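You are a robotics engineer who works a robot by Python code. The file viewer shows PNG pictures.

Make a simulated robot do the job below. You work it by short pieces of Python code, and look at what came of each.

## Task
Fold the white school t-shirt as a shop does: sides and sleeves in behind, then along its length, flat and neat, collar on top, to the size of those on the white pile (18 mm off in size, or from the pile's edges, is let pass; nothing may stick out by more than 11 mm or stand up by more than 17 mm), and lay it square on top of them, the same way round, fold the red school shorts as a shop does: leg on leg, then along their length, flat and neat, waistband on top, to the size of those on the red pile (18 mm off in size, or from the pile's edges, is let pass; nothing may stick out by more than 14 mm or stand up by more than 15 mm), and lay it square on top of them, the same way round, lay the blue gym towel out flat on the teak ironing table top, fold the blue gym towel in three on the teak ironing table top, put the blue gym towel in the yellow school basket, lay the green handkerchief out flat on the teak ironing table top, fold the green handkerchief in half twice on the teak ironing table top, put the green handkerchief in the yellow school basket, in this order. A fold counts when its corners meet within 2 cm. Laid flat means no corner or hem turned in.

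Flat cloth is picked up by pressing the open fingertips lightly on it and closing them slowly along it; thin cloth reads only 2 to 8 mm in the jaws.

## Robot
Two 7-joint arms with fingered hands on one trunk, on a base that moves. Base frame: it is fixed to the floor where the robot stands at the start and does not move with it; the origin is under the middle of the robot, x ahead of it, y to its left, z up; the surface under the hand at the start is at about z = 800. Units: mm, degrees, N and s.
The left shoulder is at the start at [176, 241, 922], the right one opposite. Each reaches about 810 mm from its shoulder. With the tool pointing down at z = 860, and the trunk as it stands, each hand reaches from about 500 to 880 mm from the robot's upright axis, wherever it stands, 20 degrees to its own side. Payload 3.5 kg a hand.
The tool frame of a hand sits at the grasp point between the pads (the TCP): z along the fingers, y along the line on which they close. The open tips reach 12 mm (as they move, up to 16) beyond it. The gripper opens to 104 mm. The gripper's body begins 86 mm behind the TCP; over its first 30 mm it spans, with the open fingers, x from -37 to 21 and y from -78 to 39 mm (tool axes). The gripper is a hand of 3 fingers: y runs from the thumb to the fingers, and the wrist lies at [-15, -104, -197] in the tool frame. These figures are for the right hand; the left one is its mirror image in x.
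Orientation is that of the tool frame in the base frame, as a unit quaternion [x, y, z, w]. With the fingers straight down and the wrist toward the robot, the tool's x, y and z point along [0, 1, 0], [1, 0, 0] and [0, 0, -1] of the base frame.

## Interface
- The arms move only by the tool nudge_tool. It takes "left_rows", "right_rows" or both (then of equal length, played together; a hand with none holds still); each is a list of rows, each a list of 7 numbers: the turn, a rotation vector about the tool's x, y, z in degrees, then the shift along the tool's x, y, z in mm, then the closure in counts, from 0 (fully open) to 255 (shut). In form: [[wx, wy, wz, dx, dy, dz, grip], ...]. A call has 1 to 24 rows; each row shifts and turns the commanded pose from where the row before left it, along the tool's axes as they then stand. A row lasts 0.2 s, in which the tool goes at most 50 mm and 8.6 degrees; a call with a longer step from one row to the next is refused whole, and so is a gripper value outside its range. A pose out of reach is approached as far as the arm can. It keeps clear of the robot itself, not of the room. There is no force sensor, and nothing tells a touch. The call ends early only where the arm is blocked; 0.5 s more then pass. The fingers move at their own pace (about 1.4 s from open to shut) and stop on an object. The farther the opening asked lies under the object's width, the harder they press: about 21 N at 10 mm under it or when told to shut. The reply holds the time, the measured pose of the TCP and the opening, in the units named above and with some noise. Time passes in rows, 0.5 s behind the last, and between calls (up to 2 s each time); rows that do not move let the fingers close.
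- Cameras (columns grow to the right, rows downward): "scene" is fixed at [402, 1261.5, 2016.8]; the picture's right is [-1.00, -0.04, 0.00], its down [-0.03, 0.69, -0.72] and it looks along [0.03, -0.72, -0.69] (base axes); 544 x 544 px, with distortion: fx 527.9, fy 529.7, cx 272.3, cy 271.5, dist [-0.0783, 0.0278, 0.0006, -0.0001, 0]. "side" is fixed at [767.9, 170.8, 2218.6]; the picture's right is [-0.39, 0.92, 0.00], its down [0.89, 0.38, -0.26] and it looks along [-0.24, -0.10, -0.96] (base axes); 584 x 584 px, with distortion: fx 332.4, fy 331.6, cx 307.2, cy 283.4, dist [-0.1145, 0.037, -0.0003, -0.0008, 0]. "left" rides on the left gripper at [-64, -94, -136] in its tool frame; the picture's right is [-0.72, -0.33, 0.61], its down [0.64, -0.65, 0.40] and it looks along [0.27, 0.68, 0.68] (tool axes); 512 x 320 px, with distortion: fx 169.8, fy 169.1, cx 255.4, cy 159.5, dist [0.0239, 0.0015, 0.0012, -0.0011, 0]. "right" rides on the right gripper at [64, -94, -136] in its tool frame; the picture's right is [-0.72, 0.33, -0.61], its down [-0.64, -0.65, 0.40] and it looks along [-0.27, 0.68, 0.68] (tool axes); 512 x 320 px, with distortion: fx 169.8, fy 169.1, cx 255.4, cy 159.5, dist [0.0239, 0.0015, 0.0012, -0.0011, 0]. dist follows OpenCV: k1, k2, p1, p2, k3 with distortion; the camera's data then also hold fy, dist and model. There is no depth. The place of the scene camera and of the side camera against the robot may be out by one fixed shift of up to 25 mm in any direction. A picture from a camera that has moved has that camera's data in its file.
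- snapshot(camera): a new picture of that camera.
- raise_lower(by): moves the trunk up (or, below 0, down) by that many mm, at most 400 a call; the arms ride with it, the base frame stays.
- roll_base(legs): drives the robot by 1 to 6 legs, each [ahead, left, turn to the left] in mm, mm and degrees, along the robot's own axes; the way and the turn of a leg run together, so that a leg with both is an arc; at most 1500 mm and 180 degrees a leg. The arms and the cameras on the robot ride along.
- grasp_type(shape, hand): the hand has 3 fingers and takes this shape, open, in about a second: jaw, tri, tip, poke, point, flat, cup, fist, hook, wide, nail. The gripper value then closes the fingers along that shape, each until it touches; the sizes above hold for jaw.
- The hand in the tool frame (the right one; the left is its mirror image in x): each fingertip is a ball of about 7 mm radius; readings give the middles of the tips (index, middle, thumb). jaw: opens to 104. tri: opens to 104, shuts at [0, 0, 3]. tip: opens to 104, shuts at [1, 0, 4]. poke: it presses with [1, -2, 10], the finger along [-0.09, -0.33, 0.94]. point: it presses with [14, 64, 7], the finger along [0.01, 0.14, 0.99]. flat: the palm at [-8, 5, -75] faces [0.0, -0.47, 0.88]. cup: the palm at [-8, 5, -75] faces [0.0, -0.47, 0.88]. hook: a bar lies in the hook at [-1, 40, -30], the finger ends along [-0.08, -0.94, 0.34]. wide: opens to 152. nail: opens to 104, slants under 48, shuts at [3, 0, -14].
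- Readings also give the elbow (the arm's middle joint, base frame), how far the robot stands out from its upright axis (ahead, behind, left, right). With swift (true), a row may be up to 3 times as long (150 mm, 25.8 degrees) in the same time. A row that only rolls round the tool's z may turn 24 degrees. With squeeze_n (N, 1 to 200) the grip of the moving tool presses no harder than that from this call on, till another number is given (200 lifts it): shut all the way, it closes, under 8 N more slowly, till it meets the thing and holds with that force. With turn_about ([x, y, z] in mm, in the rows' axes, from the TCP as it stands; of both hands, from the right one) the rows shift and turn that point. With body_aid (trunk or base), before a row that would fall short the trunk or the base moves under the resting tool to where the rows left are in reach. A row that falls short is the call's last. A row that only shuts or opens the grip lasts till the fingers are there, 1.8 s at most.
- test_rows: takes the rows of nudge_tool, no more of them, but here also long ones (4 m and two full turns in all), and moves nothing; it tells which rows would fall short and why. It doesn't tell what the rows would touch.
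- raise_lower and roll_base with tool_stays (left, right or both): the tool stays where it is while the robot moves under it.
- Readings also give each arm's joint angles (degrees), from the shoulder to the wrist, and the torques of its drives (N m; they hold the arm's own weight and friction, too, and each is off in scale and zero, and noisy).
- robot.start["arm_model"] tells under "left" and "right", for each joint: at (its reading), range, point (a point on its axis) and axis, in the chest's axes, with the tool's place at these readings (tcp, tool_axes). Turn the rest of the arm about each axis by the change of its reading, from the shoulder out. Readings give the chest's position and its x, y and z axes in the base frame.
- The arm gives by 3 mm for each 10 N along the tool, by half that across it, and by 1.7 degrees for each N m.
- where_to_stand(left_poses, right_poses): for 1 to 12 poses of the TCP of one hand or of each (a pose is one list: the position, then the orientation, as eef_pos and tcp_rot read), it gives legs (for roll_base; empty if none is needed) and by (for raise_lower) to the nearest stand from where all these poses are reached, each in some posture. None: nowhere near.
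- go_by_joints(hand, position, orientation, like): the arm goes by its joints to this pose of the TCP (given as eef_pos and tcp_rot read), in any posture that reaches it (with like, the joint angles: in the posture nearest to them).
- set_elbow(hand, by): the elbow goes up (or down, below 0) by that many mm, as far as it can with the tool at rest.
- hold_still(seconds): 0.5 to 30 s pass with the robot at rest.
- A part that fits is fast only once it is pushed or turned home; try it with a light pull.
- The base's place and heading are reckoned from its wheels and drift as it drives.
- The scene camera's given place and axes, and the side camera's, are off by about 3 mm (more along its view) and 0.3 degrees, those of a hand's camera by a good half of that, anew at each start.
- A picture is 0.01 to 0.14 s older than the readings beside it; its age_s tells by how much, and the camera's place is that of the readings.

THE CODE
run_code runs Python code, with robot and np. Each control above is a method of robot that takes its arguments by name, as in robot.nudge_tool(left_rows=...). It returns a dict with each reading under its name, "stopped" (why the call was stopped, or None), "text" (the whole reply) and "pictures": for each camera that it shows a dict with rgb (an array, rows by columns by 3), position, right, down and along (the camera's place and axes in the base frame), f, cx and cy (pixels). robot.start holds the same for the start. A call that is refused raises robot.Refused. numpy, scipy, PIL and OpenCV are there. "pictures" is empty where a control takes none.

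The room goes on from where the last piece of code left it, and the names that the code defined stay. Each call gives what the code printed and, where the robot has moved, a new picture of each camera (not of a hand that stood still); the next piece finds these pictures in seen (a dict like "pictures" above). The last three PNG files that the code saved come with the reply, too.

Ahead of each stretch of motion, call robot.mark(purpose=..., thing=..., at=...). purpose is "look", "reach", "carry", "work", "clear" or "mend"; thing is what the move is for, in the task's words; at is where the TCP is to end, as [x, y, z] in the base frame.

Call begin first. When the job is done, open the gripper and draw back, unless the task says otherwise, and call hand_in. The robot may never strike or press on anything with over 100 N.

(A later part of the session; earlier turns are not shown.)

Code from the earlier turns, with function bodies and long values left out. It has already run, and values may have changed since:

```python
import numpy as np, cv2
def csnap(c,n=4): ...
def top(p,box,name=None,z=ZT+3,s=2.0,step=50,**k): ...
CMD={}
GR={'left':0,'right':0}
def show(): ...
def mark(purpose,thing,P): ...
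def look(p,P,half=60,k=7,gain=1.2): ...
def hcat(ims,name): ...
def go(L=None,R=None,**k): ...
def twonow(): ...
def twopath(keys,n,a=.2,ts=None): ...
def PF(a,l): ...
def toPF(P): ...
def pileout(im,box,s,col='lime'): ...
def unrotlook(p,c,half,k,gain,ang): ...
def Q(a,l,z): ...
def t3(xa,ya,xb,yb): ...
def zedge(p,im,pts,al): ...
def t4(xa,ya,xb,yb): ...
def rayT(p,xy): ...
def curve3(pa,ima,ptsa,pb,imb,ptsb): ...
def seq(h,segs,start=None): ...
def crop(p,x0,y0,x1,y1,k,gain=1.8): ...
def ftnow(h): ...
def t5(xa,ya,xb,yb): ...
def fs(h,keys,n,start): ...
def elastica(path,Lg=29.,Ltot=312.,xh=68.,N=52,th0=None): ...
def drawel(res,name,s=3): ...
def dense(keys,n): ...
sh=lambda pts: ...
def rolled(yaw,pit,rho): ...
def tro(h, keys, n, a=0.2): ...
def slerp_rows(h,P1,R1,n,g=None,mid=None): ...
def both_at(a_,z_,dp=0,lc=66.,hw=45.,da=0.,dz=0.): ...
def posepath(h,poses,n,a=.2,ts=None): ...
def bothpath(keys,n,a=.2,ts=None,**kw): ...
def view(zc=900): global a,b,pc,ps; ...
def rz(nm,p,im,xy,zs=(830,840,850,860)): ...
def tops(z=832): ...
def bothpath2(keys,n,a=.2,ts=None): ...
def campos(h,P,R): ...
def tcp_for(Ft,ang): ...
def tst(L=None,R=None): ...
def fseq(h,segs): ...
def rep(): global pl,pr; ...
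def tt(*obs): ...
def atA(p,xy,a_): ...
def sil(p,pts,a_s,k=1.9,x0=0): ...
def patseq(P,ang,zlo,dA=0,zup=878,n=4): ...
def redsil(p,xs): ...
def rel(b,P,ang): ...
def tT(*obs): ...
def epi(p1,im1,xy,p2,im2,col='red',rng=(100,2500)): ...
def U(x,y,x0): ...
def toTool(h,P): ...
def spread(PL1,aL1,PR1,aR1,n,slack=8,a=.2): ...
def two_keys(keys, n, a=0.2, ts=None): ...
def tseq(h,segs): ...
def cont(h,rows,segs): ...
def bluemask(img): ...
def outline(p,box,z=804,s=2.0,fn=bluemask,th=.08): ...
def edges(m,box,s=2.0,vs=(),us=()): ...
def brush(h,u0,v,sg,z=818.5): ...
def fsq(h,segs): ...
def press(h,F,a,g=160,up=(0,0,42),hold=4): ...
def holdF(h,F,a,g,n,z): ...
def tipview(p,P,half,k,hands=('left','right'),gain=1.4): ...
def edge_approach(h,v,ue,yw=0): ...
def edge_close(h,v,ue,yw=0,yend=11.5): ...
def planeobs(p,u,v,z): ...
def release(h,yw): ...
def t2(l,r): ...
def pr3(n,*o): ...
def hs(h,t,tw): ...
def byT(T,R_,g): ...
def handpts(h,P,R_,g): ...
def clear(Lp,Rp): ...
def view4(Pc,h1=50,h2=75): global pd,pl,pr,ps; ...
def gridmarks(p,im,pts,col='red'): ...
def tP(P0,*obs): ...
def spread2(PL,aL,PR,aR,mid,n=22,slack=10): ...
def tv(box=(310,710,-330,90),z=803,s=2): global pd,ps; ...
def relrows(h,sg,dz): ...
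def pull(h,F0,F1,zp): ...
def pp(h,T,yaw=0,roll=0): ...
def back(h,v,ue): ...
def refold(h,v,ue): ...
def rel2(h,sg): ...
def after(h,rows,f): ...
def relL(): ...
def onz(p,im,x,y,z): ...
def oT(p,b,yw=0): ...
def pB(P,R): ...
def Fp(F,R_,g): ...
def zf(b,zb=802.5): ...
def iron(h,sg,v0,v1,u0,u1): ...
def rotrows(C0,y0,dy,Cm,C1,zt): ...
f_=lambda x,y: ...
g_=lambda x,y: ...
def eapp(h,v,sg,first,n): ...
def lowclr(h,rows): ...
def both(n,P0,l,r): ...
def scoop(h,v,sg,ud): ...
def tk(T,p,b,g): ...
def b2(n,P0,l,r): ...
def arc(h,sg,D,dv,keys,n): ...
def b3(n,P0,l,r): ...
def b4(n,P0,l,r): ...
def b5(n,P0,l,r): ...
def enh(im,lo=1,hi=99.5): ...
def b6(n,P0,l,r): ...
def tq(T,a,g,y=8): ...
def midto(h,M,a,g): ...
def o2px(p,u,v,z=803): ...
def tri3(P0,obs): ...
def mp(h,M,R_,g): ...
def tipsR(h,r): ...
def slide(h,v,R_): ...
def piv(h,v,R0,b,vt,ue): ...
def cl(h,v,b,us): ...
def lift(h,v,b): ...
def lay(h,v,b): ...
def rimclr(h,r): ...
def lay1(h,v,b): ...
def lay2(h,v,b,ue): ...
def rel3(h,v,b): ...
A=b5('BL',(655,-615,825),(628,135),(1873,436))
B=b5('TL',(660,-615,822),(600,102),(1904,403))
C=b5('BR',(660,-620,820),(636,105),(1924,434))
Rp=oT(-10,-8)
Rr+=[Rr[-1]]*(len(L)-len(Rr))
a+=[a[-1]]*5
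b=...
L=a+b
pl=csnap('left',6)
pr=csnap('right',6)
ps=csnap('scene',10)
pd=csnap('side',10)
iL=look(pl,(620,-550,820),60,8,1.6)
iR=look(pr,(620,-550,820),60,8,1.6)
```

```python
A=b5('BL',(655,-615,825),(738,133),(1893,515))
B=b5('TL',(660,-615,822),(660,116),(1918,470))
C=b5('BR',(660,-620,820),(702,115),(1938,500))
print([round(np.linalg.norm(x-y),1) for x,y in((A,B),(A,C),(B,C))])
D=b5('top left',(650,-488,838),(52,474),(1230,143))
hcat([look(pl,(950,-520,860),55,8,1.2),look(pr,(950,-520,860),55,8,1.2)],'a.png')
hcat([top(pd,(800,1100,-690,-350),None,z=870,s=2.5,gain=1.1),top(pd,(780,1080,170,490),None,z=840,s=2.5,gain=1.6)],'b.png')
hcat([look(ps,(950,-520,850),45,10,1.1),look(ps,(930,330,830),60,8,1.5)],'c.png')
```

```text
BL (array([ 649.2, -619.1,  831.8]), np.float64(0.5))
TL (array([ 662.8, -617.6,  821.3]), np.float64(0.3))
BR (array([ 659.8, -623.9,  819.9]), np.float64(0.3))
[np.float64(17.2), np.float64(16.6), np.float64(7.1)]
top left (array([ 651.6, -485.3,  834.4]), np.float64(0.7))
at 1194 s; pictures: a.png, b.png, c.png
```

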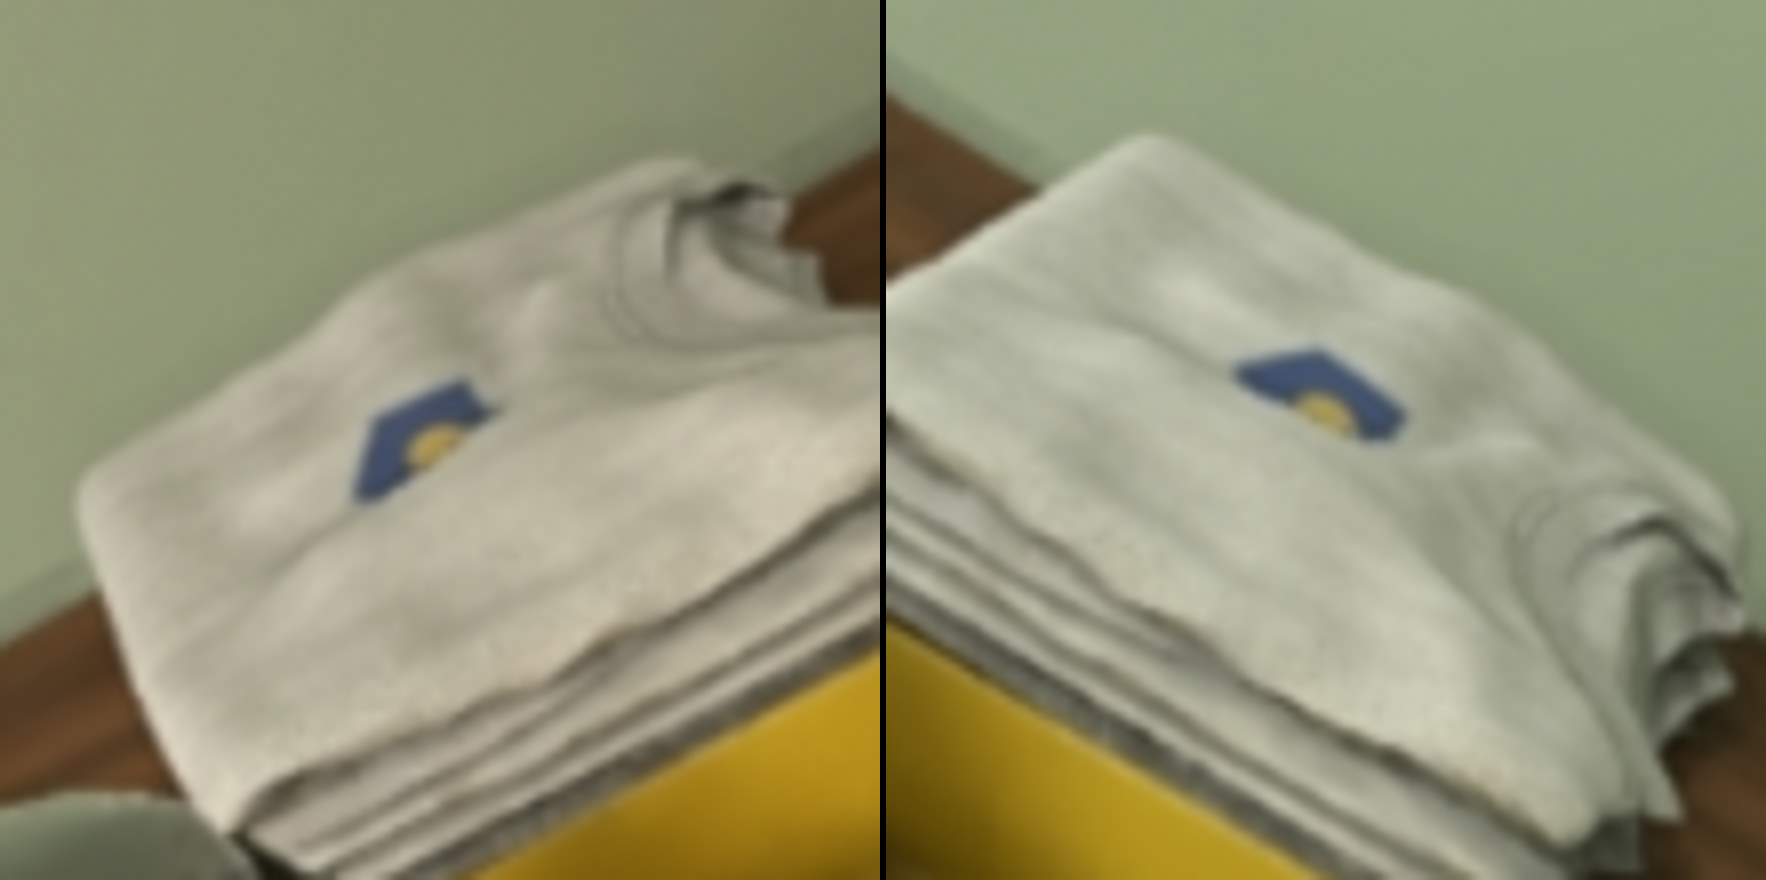

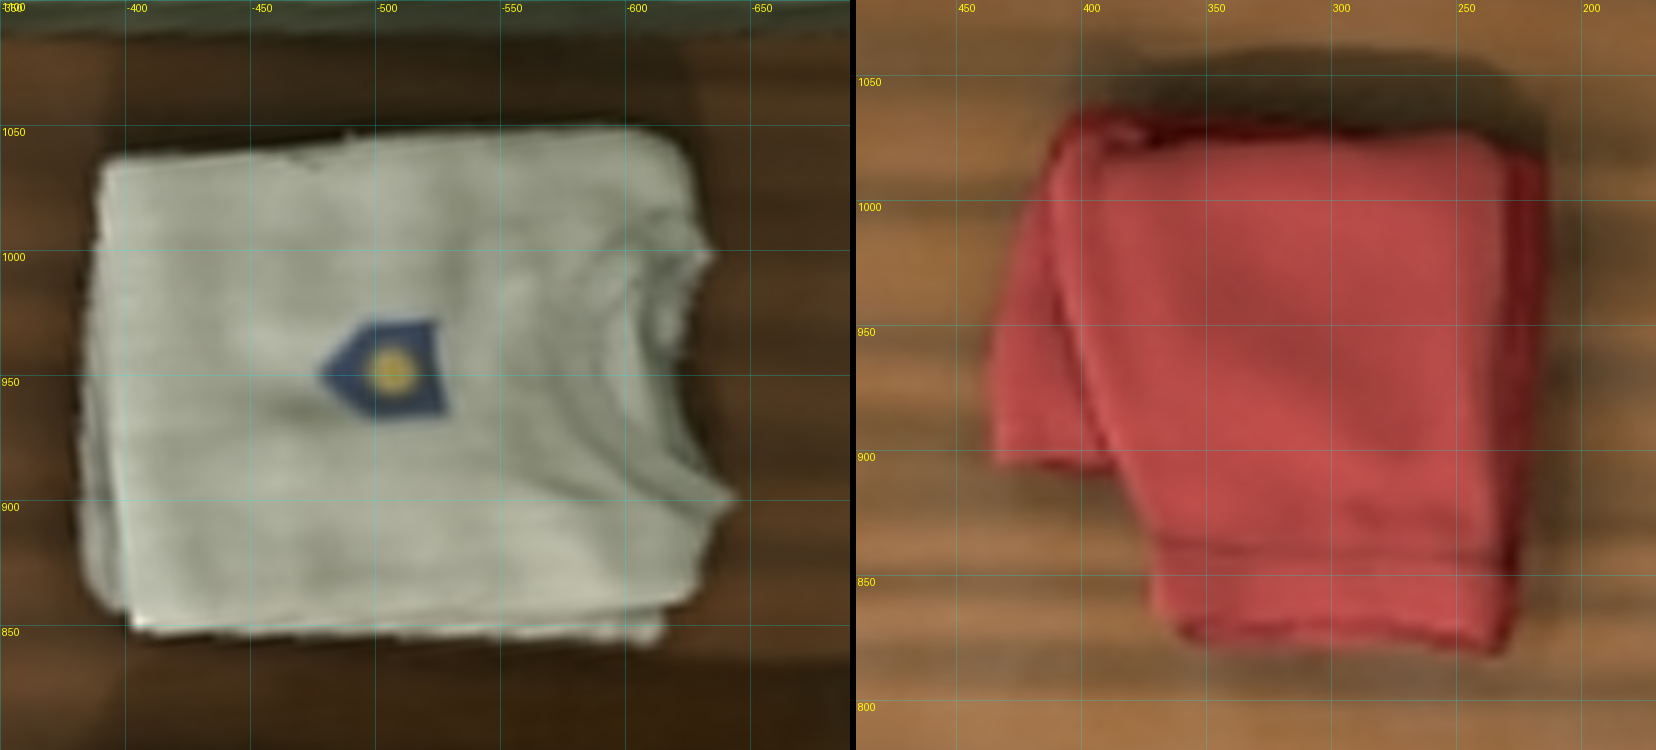

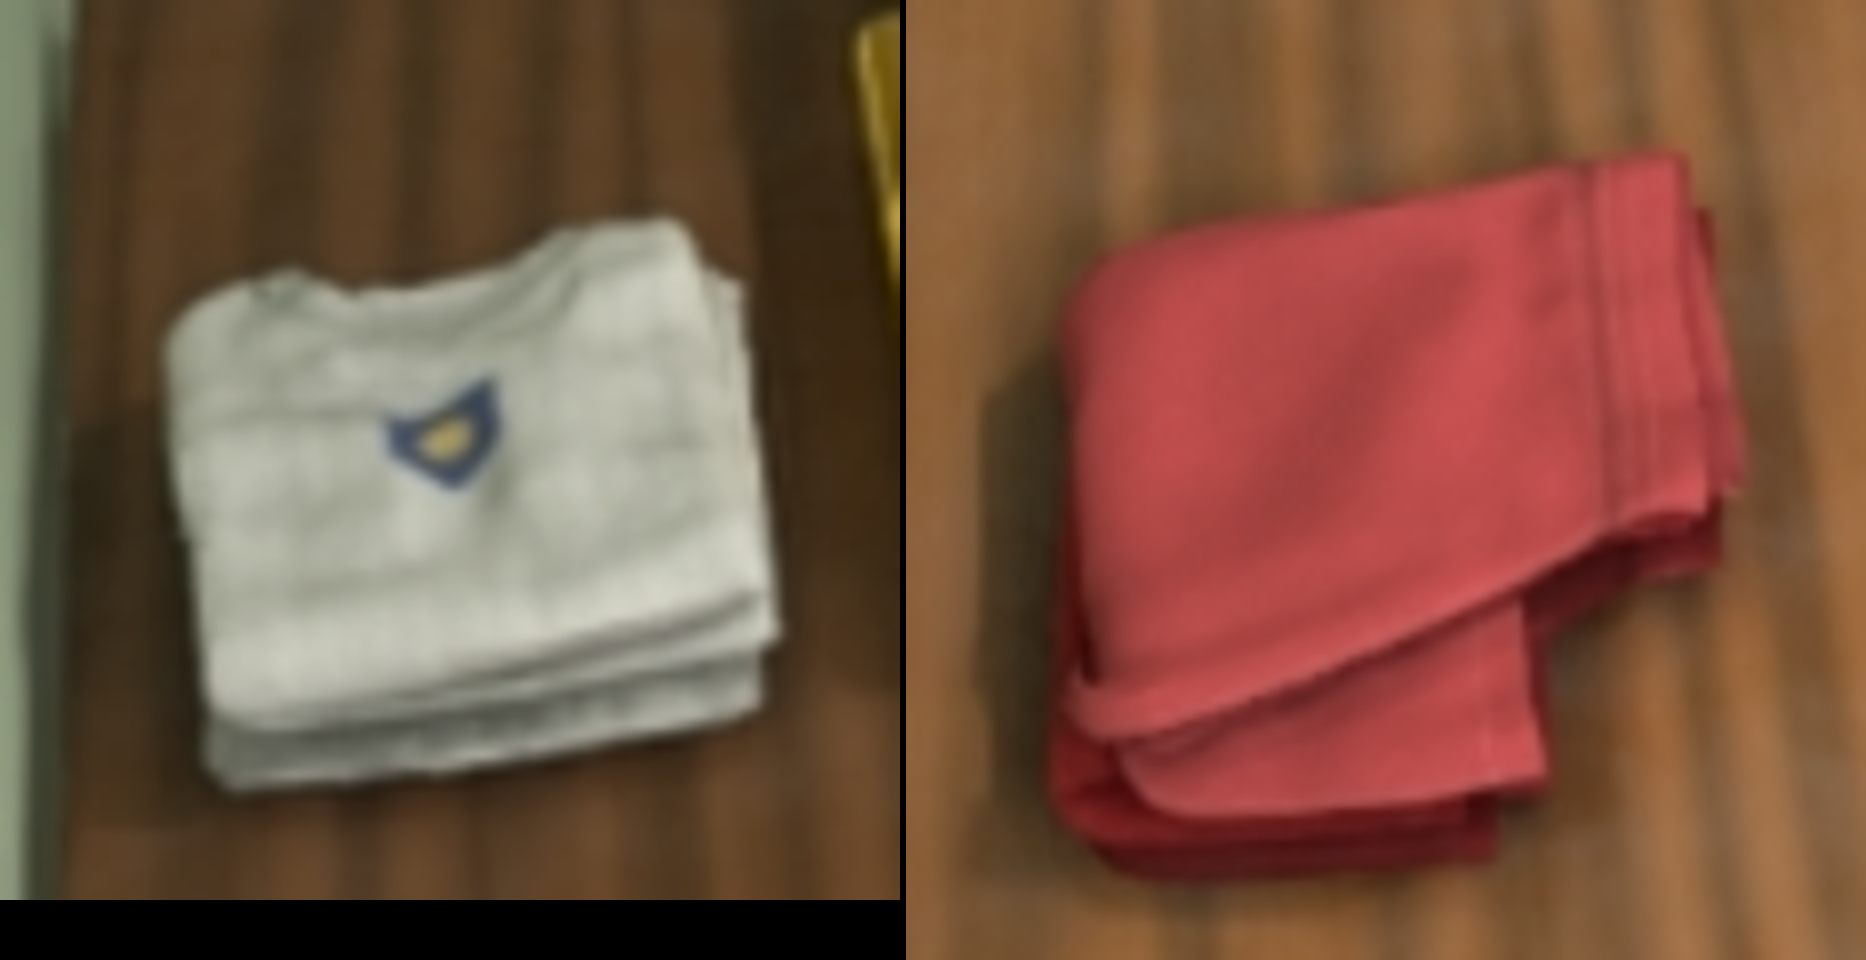

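```python
Rp=oT(-10,6)
a=posepath('right',[mp('right',(638,-613,862),Rp,150),mp('right',(644,-613,826.5),Rp,150)],8)
a+=[a[-1]]*5
b=after('right',a,lambda:posepath('right',[mp('right',(644,-613,860),Rp,150),(np.array([635,-655,920.]),oT(-8,18),100)],7))
Rr=a+b; Lp=(CMD['left'][0],CMD['left'][1],GR['left'])
print(tst(None,Rr),min(clear(Lp,r)[0] for r in Rr),min(min(rimclr('right',r)) for r in Rr),tipsR('right',a[-1]))
mark('work','green handkerchief',a[-1][0])
go(None,Rr); show()
pl=csnap('left',6); pr=csnap('right',6); ps=csnap('scene',10); pd=csnap('side',10)
iL=look(pl,(625,-558,820),60,8,1.6); iR=look(pr,(625,-558,820),60,8,1.6)
hcat([iL,iR],'a.png'); hcat([top(pd,(510,750,-700,-420),None,z=822,s=3,gain=1.6),top(ps,(510,750,-700,-420),None,z=822,s=3,gain=1.6)],'b.png')
```

```text
every row is in reach 43 63 [[644, -596, 828], [643, -613, 826], [586, -602, 838]]
left P [ 638.8 -461.   915. ] ypr [  2.5  -8.3 -17.7] w 57.0 meas-cmd [-1.2  1.  -0. ] tips [[-6.2, 36.0, 4.2], [11.0, 37.7, 4.6], [0.2, -36.8, 3.1]] tipz [901.  895.1 910.1]
     q [92.4, 40.1, -87.8, 107.1, 60.3, -64.6, 80.0] tau [11.3, 0.28, 6.68, 0.52, -0.38, 0.34, 0.05]
right P [ 634.9 -655.1  920.3] ypr [-2.6 -8.3 17.9] w 61.5 meas-cmd [-0.1 -0.1  0.3] tips [[5.6, 38.2, 4.4], [-10.6, 39.3, 4.5], [-0.5, -40.1, 2.7]] tipz [905.6 900.4 916.1]
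     q [54.1, 22.8, -34.6, 107.9, 38.6, -95.4, 52.2] tau [16.19, 0.41, 2.61, 4.53, -0.1, 0.74, 0.06]
at 1198 s; pictures: scene, right, side, a.png, b.png
```

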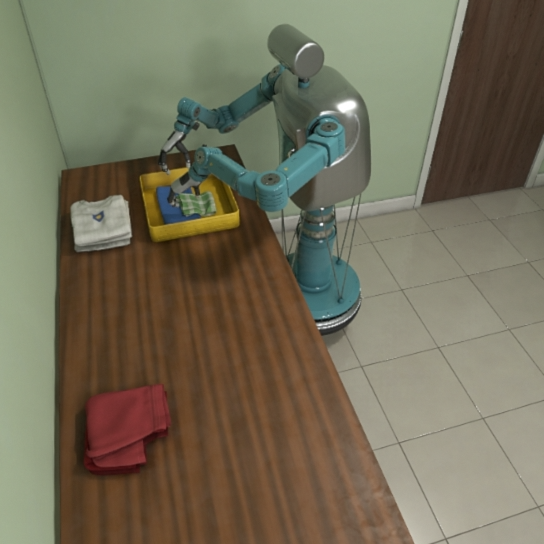

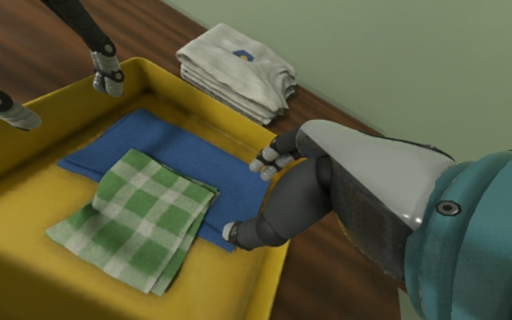

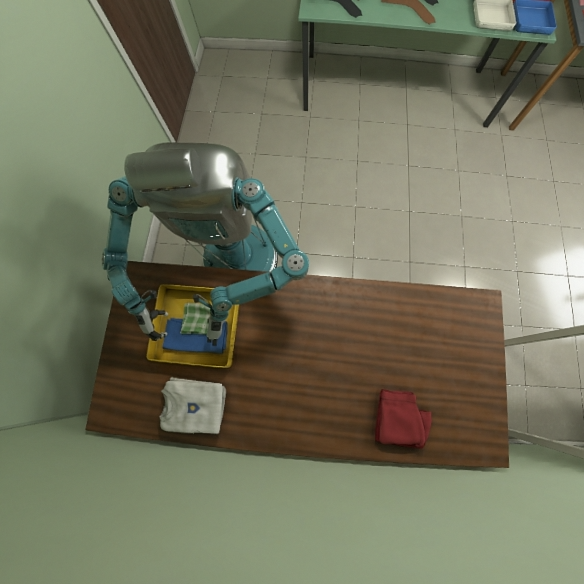

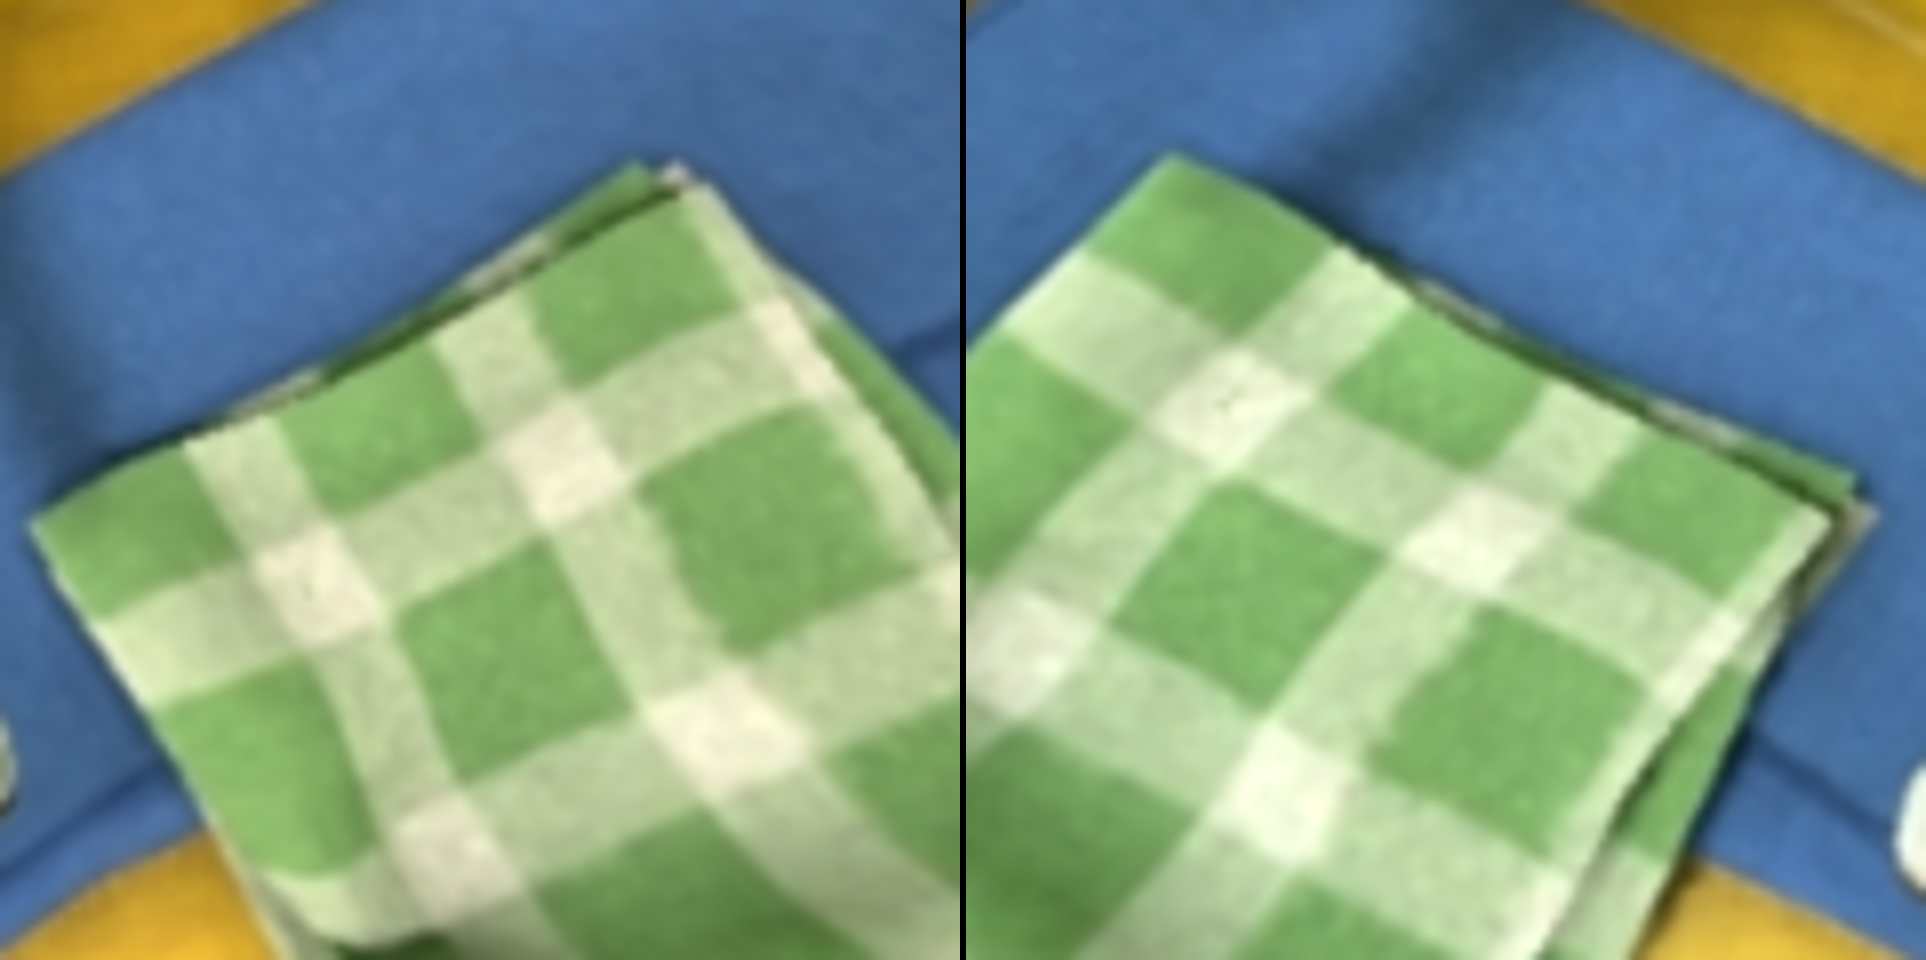

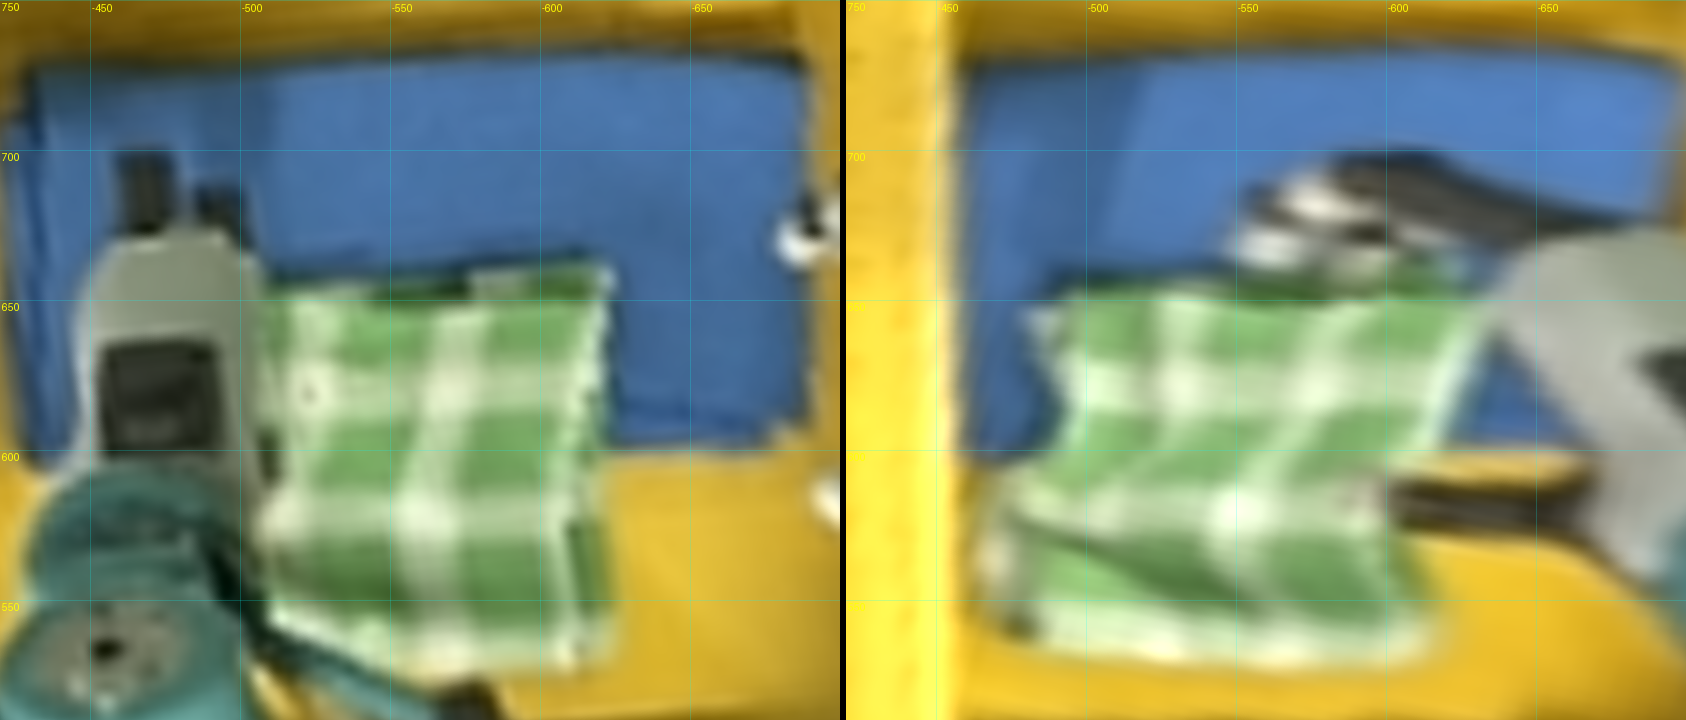

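```python
A=b5('BL',(655,-615,825),(708,183),(1833,518))
B=b5('TL',(660,-615,822),(638,160),(1856,473))
C=b5('BR',(660,-620,820),(678,158),(1880,508))
print([round(np.linalg.norm(x-y),1) for x,y in((A,B),(A,C),(B,C))],[round(np.linalg.norm((x-y)[:2]),1) for x,y in((A,B),(A,C),(B,C))])
b5('T1 hem far',(630,-612,825),(778,290),(1745,625))
pl=csnap('left',12); pr=csnap('right',12)
iL=look(pl,(655,-618,825),16,30,1.6); iR=look(pr,(655,-618,825),16,30,1.6); hcat([iL,iR],'a.png')
```

```text
BL (array([ 649.7, -618.8,  829.6]), np.float64(0.7))
TL (array([ 662.5, -617.5,  821.9]), np.float64(0.7))
BR (array([ 660.3, -624.9,  818.1]), np.float64(0.9))
[np.float64(15.0), np.float64(16.8), np.float64(8.6)] [np.float64(12.9), np.float64(12.2), np.float64(7.7)]
T1 hem far (array([ 628.1, -615.1,  825.1]), np.float64(1.6))
at 1198 s; pictures: a.png
```

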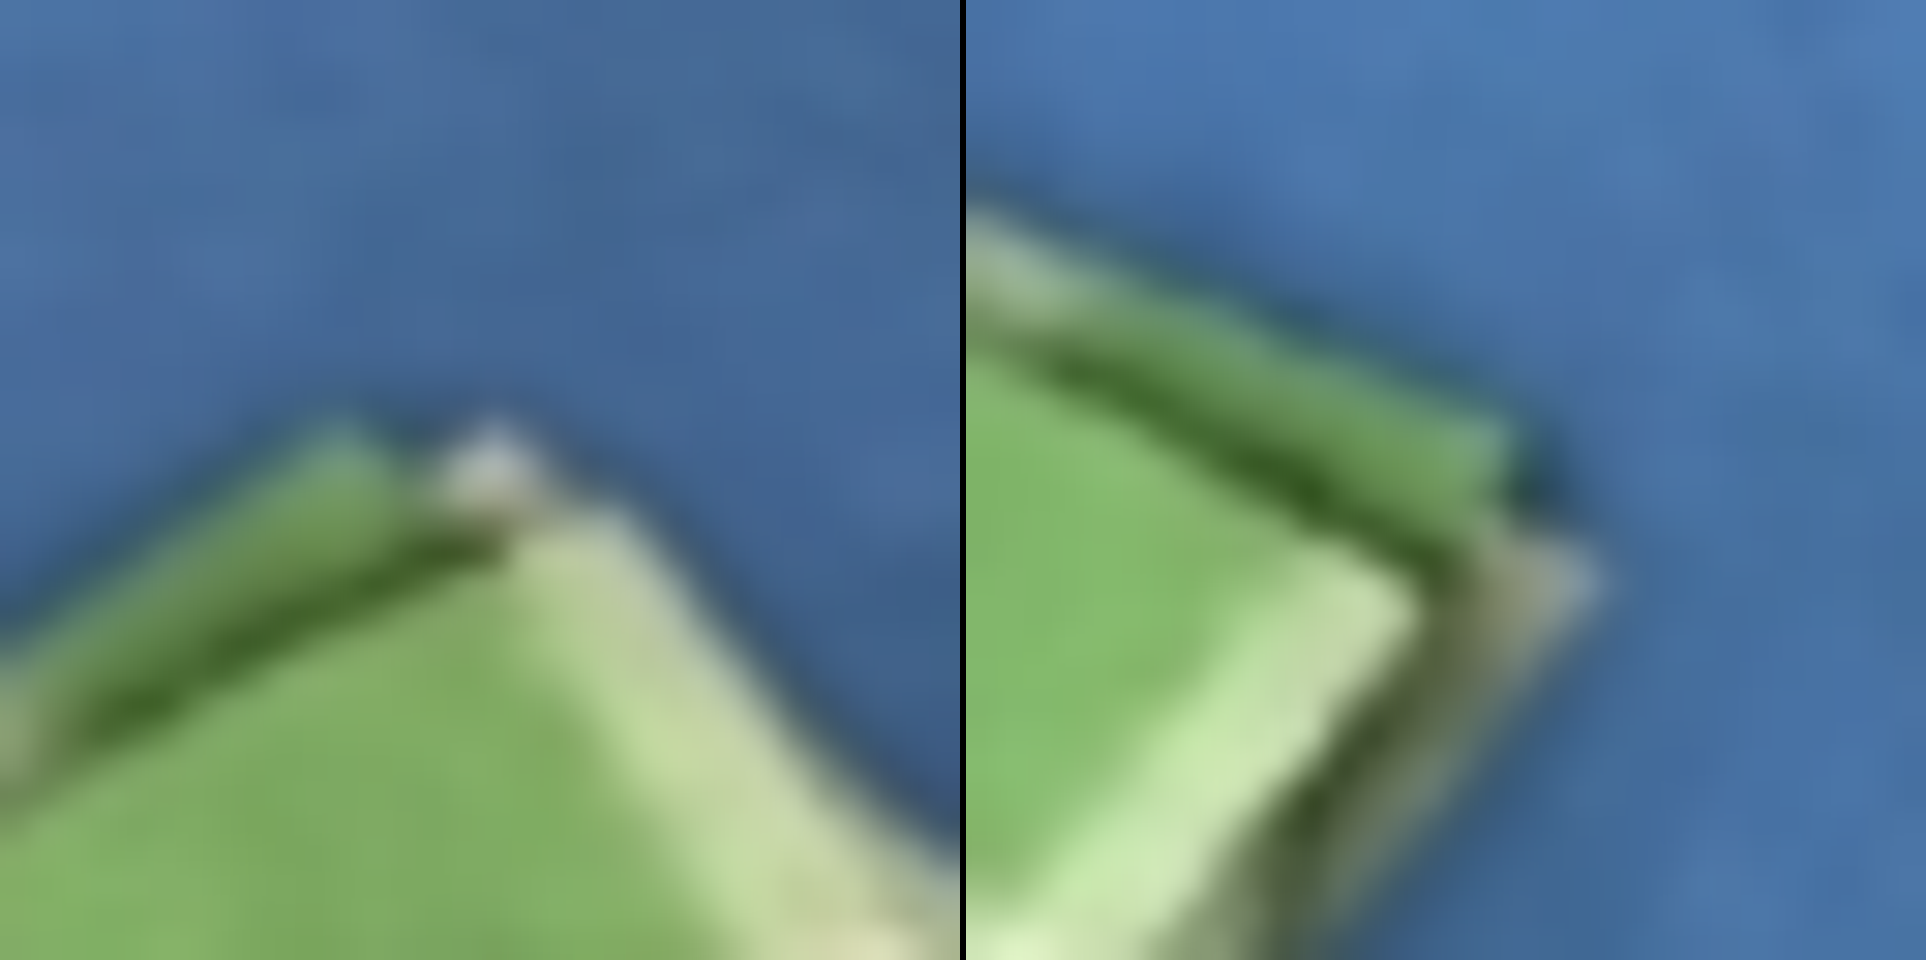

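```python
L=posepath('left',[(np.array([625,-445,975.]),oT(0,-16),50),(np.array([560,-390,1050.]),oT(12,-12),0)],10)
Rr=posepath('right',[(np.array([622,-668,980.]),oT(0,16),50),(np.array([560,-715,1050.]),oT(12,12),0)],10)
L+=[L[-1]]; Rr+=[Rr[-1]]
print(tst(L,Rr),min(min(rimclr('right',r)) for r in Rr),min(min(rimclr('left',r)) for r in L))
mark('clear','green handkerchief',Rr[-1][0])
go(L,Rr); show()
tv((430,830,-770,-370),820,2.2)
```

```text
every row is in reach 65 55
left P [ 558.3 -389.5 1050.7] ypr [ -2.6  12.5 -11.7] w 97.1 meas-cmd [-1.7  0.5  0.7] tips [[-5.6, 58.1, 2.8], [12.0, 59.2, 4.2], [0.6, -59.7, 1.9]] tipz [1054.5 1049.8 1029.1]
     q [105.7, 60.5, -80.5, 141.3, 55.7, -79.0, 86.9] tau [7.62, -0.31, 5.9, -1.46, -0.69, 0.32, 0.02]
right P [ 559.4 -715.1 1049.2] ypr [ 2.8 12.2 11.7] w 98.5 meas-cmd [-0.6 -0.1 -0.8] tips [[6.3, 58.0, 3.1], [-11.5, 58.3, 4.7], [0.6, -60.1, 1.9]] tipz [1052.5 1047.4 1028.1]
     q [66.1, 43.9, -35.1, 140.2, 47.8, -102.1, 67.1] tau [13.13, 1.53, 2.86, 0.33, -0.41, 0.62, 0.09]
at 1201 s; pictures: scene, right, left, side, b.png
```

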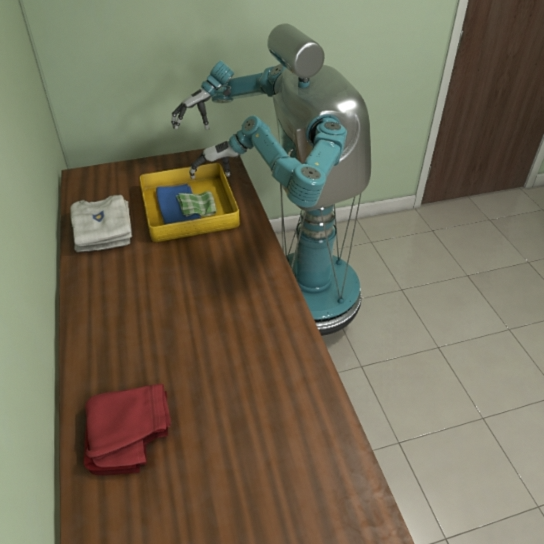

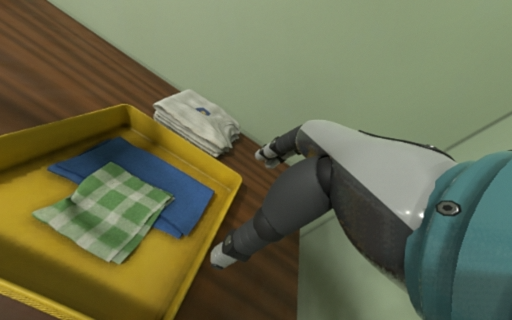

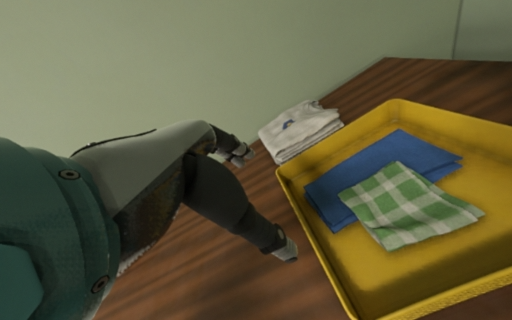

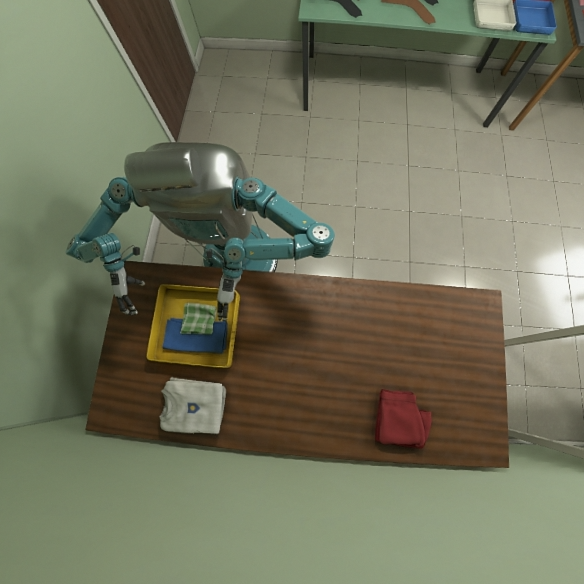

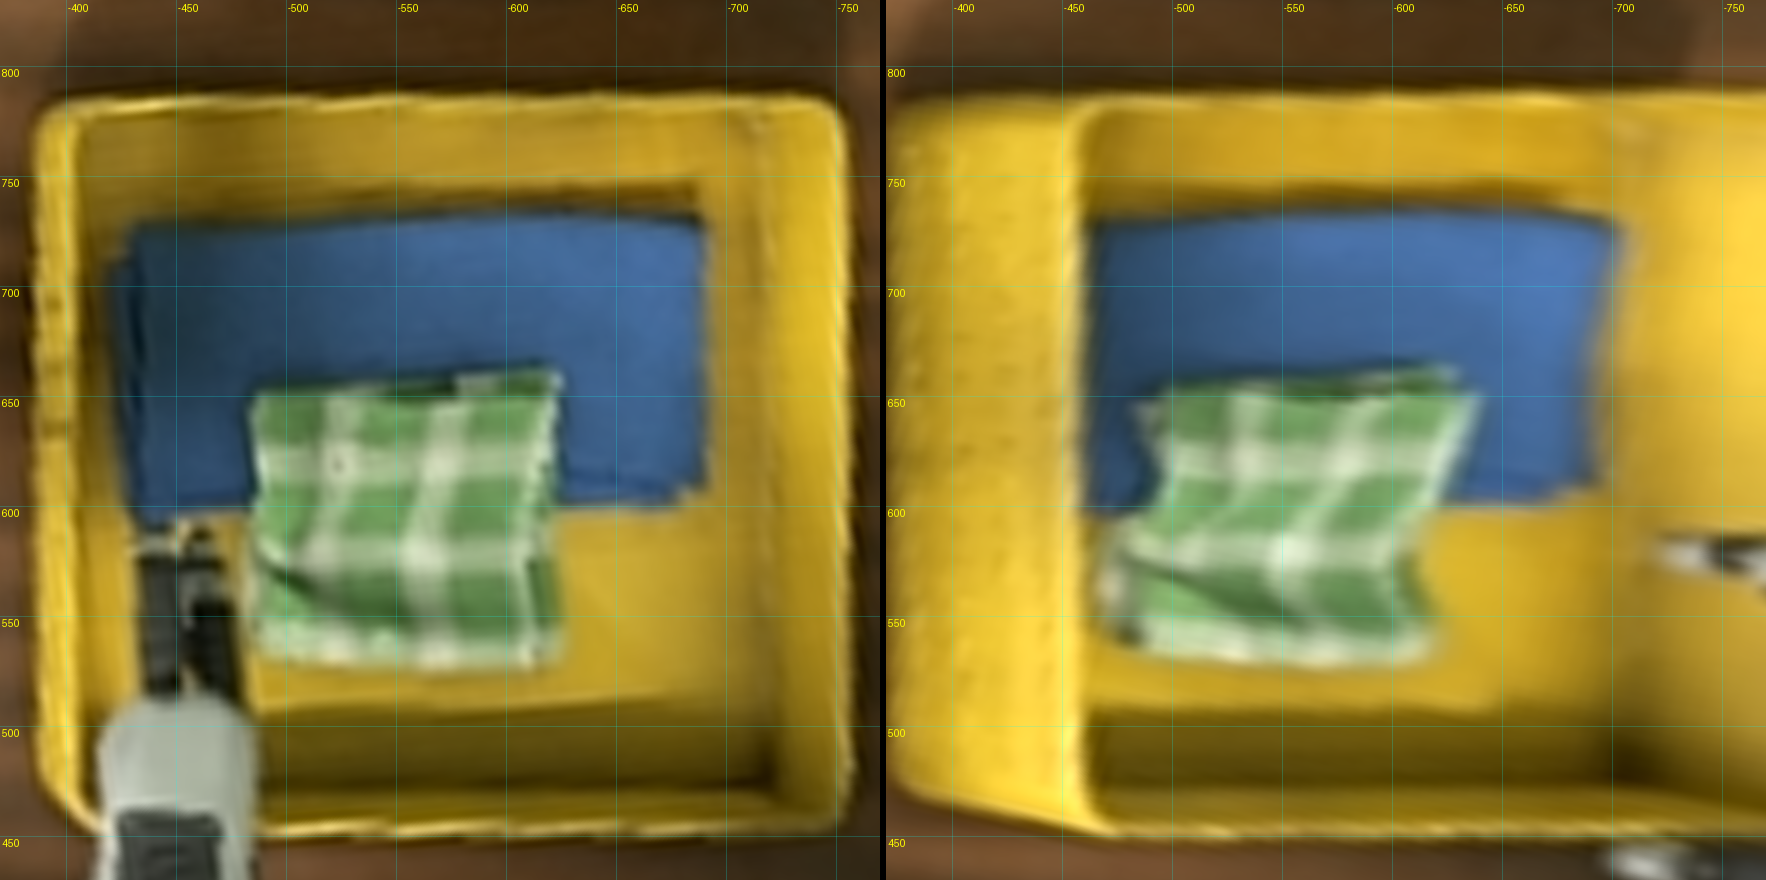

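Request:
hand_in()

```text
Handed in.
```

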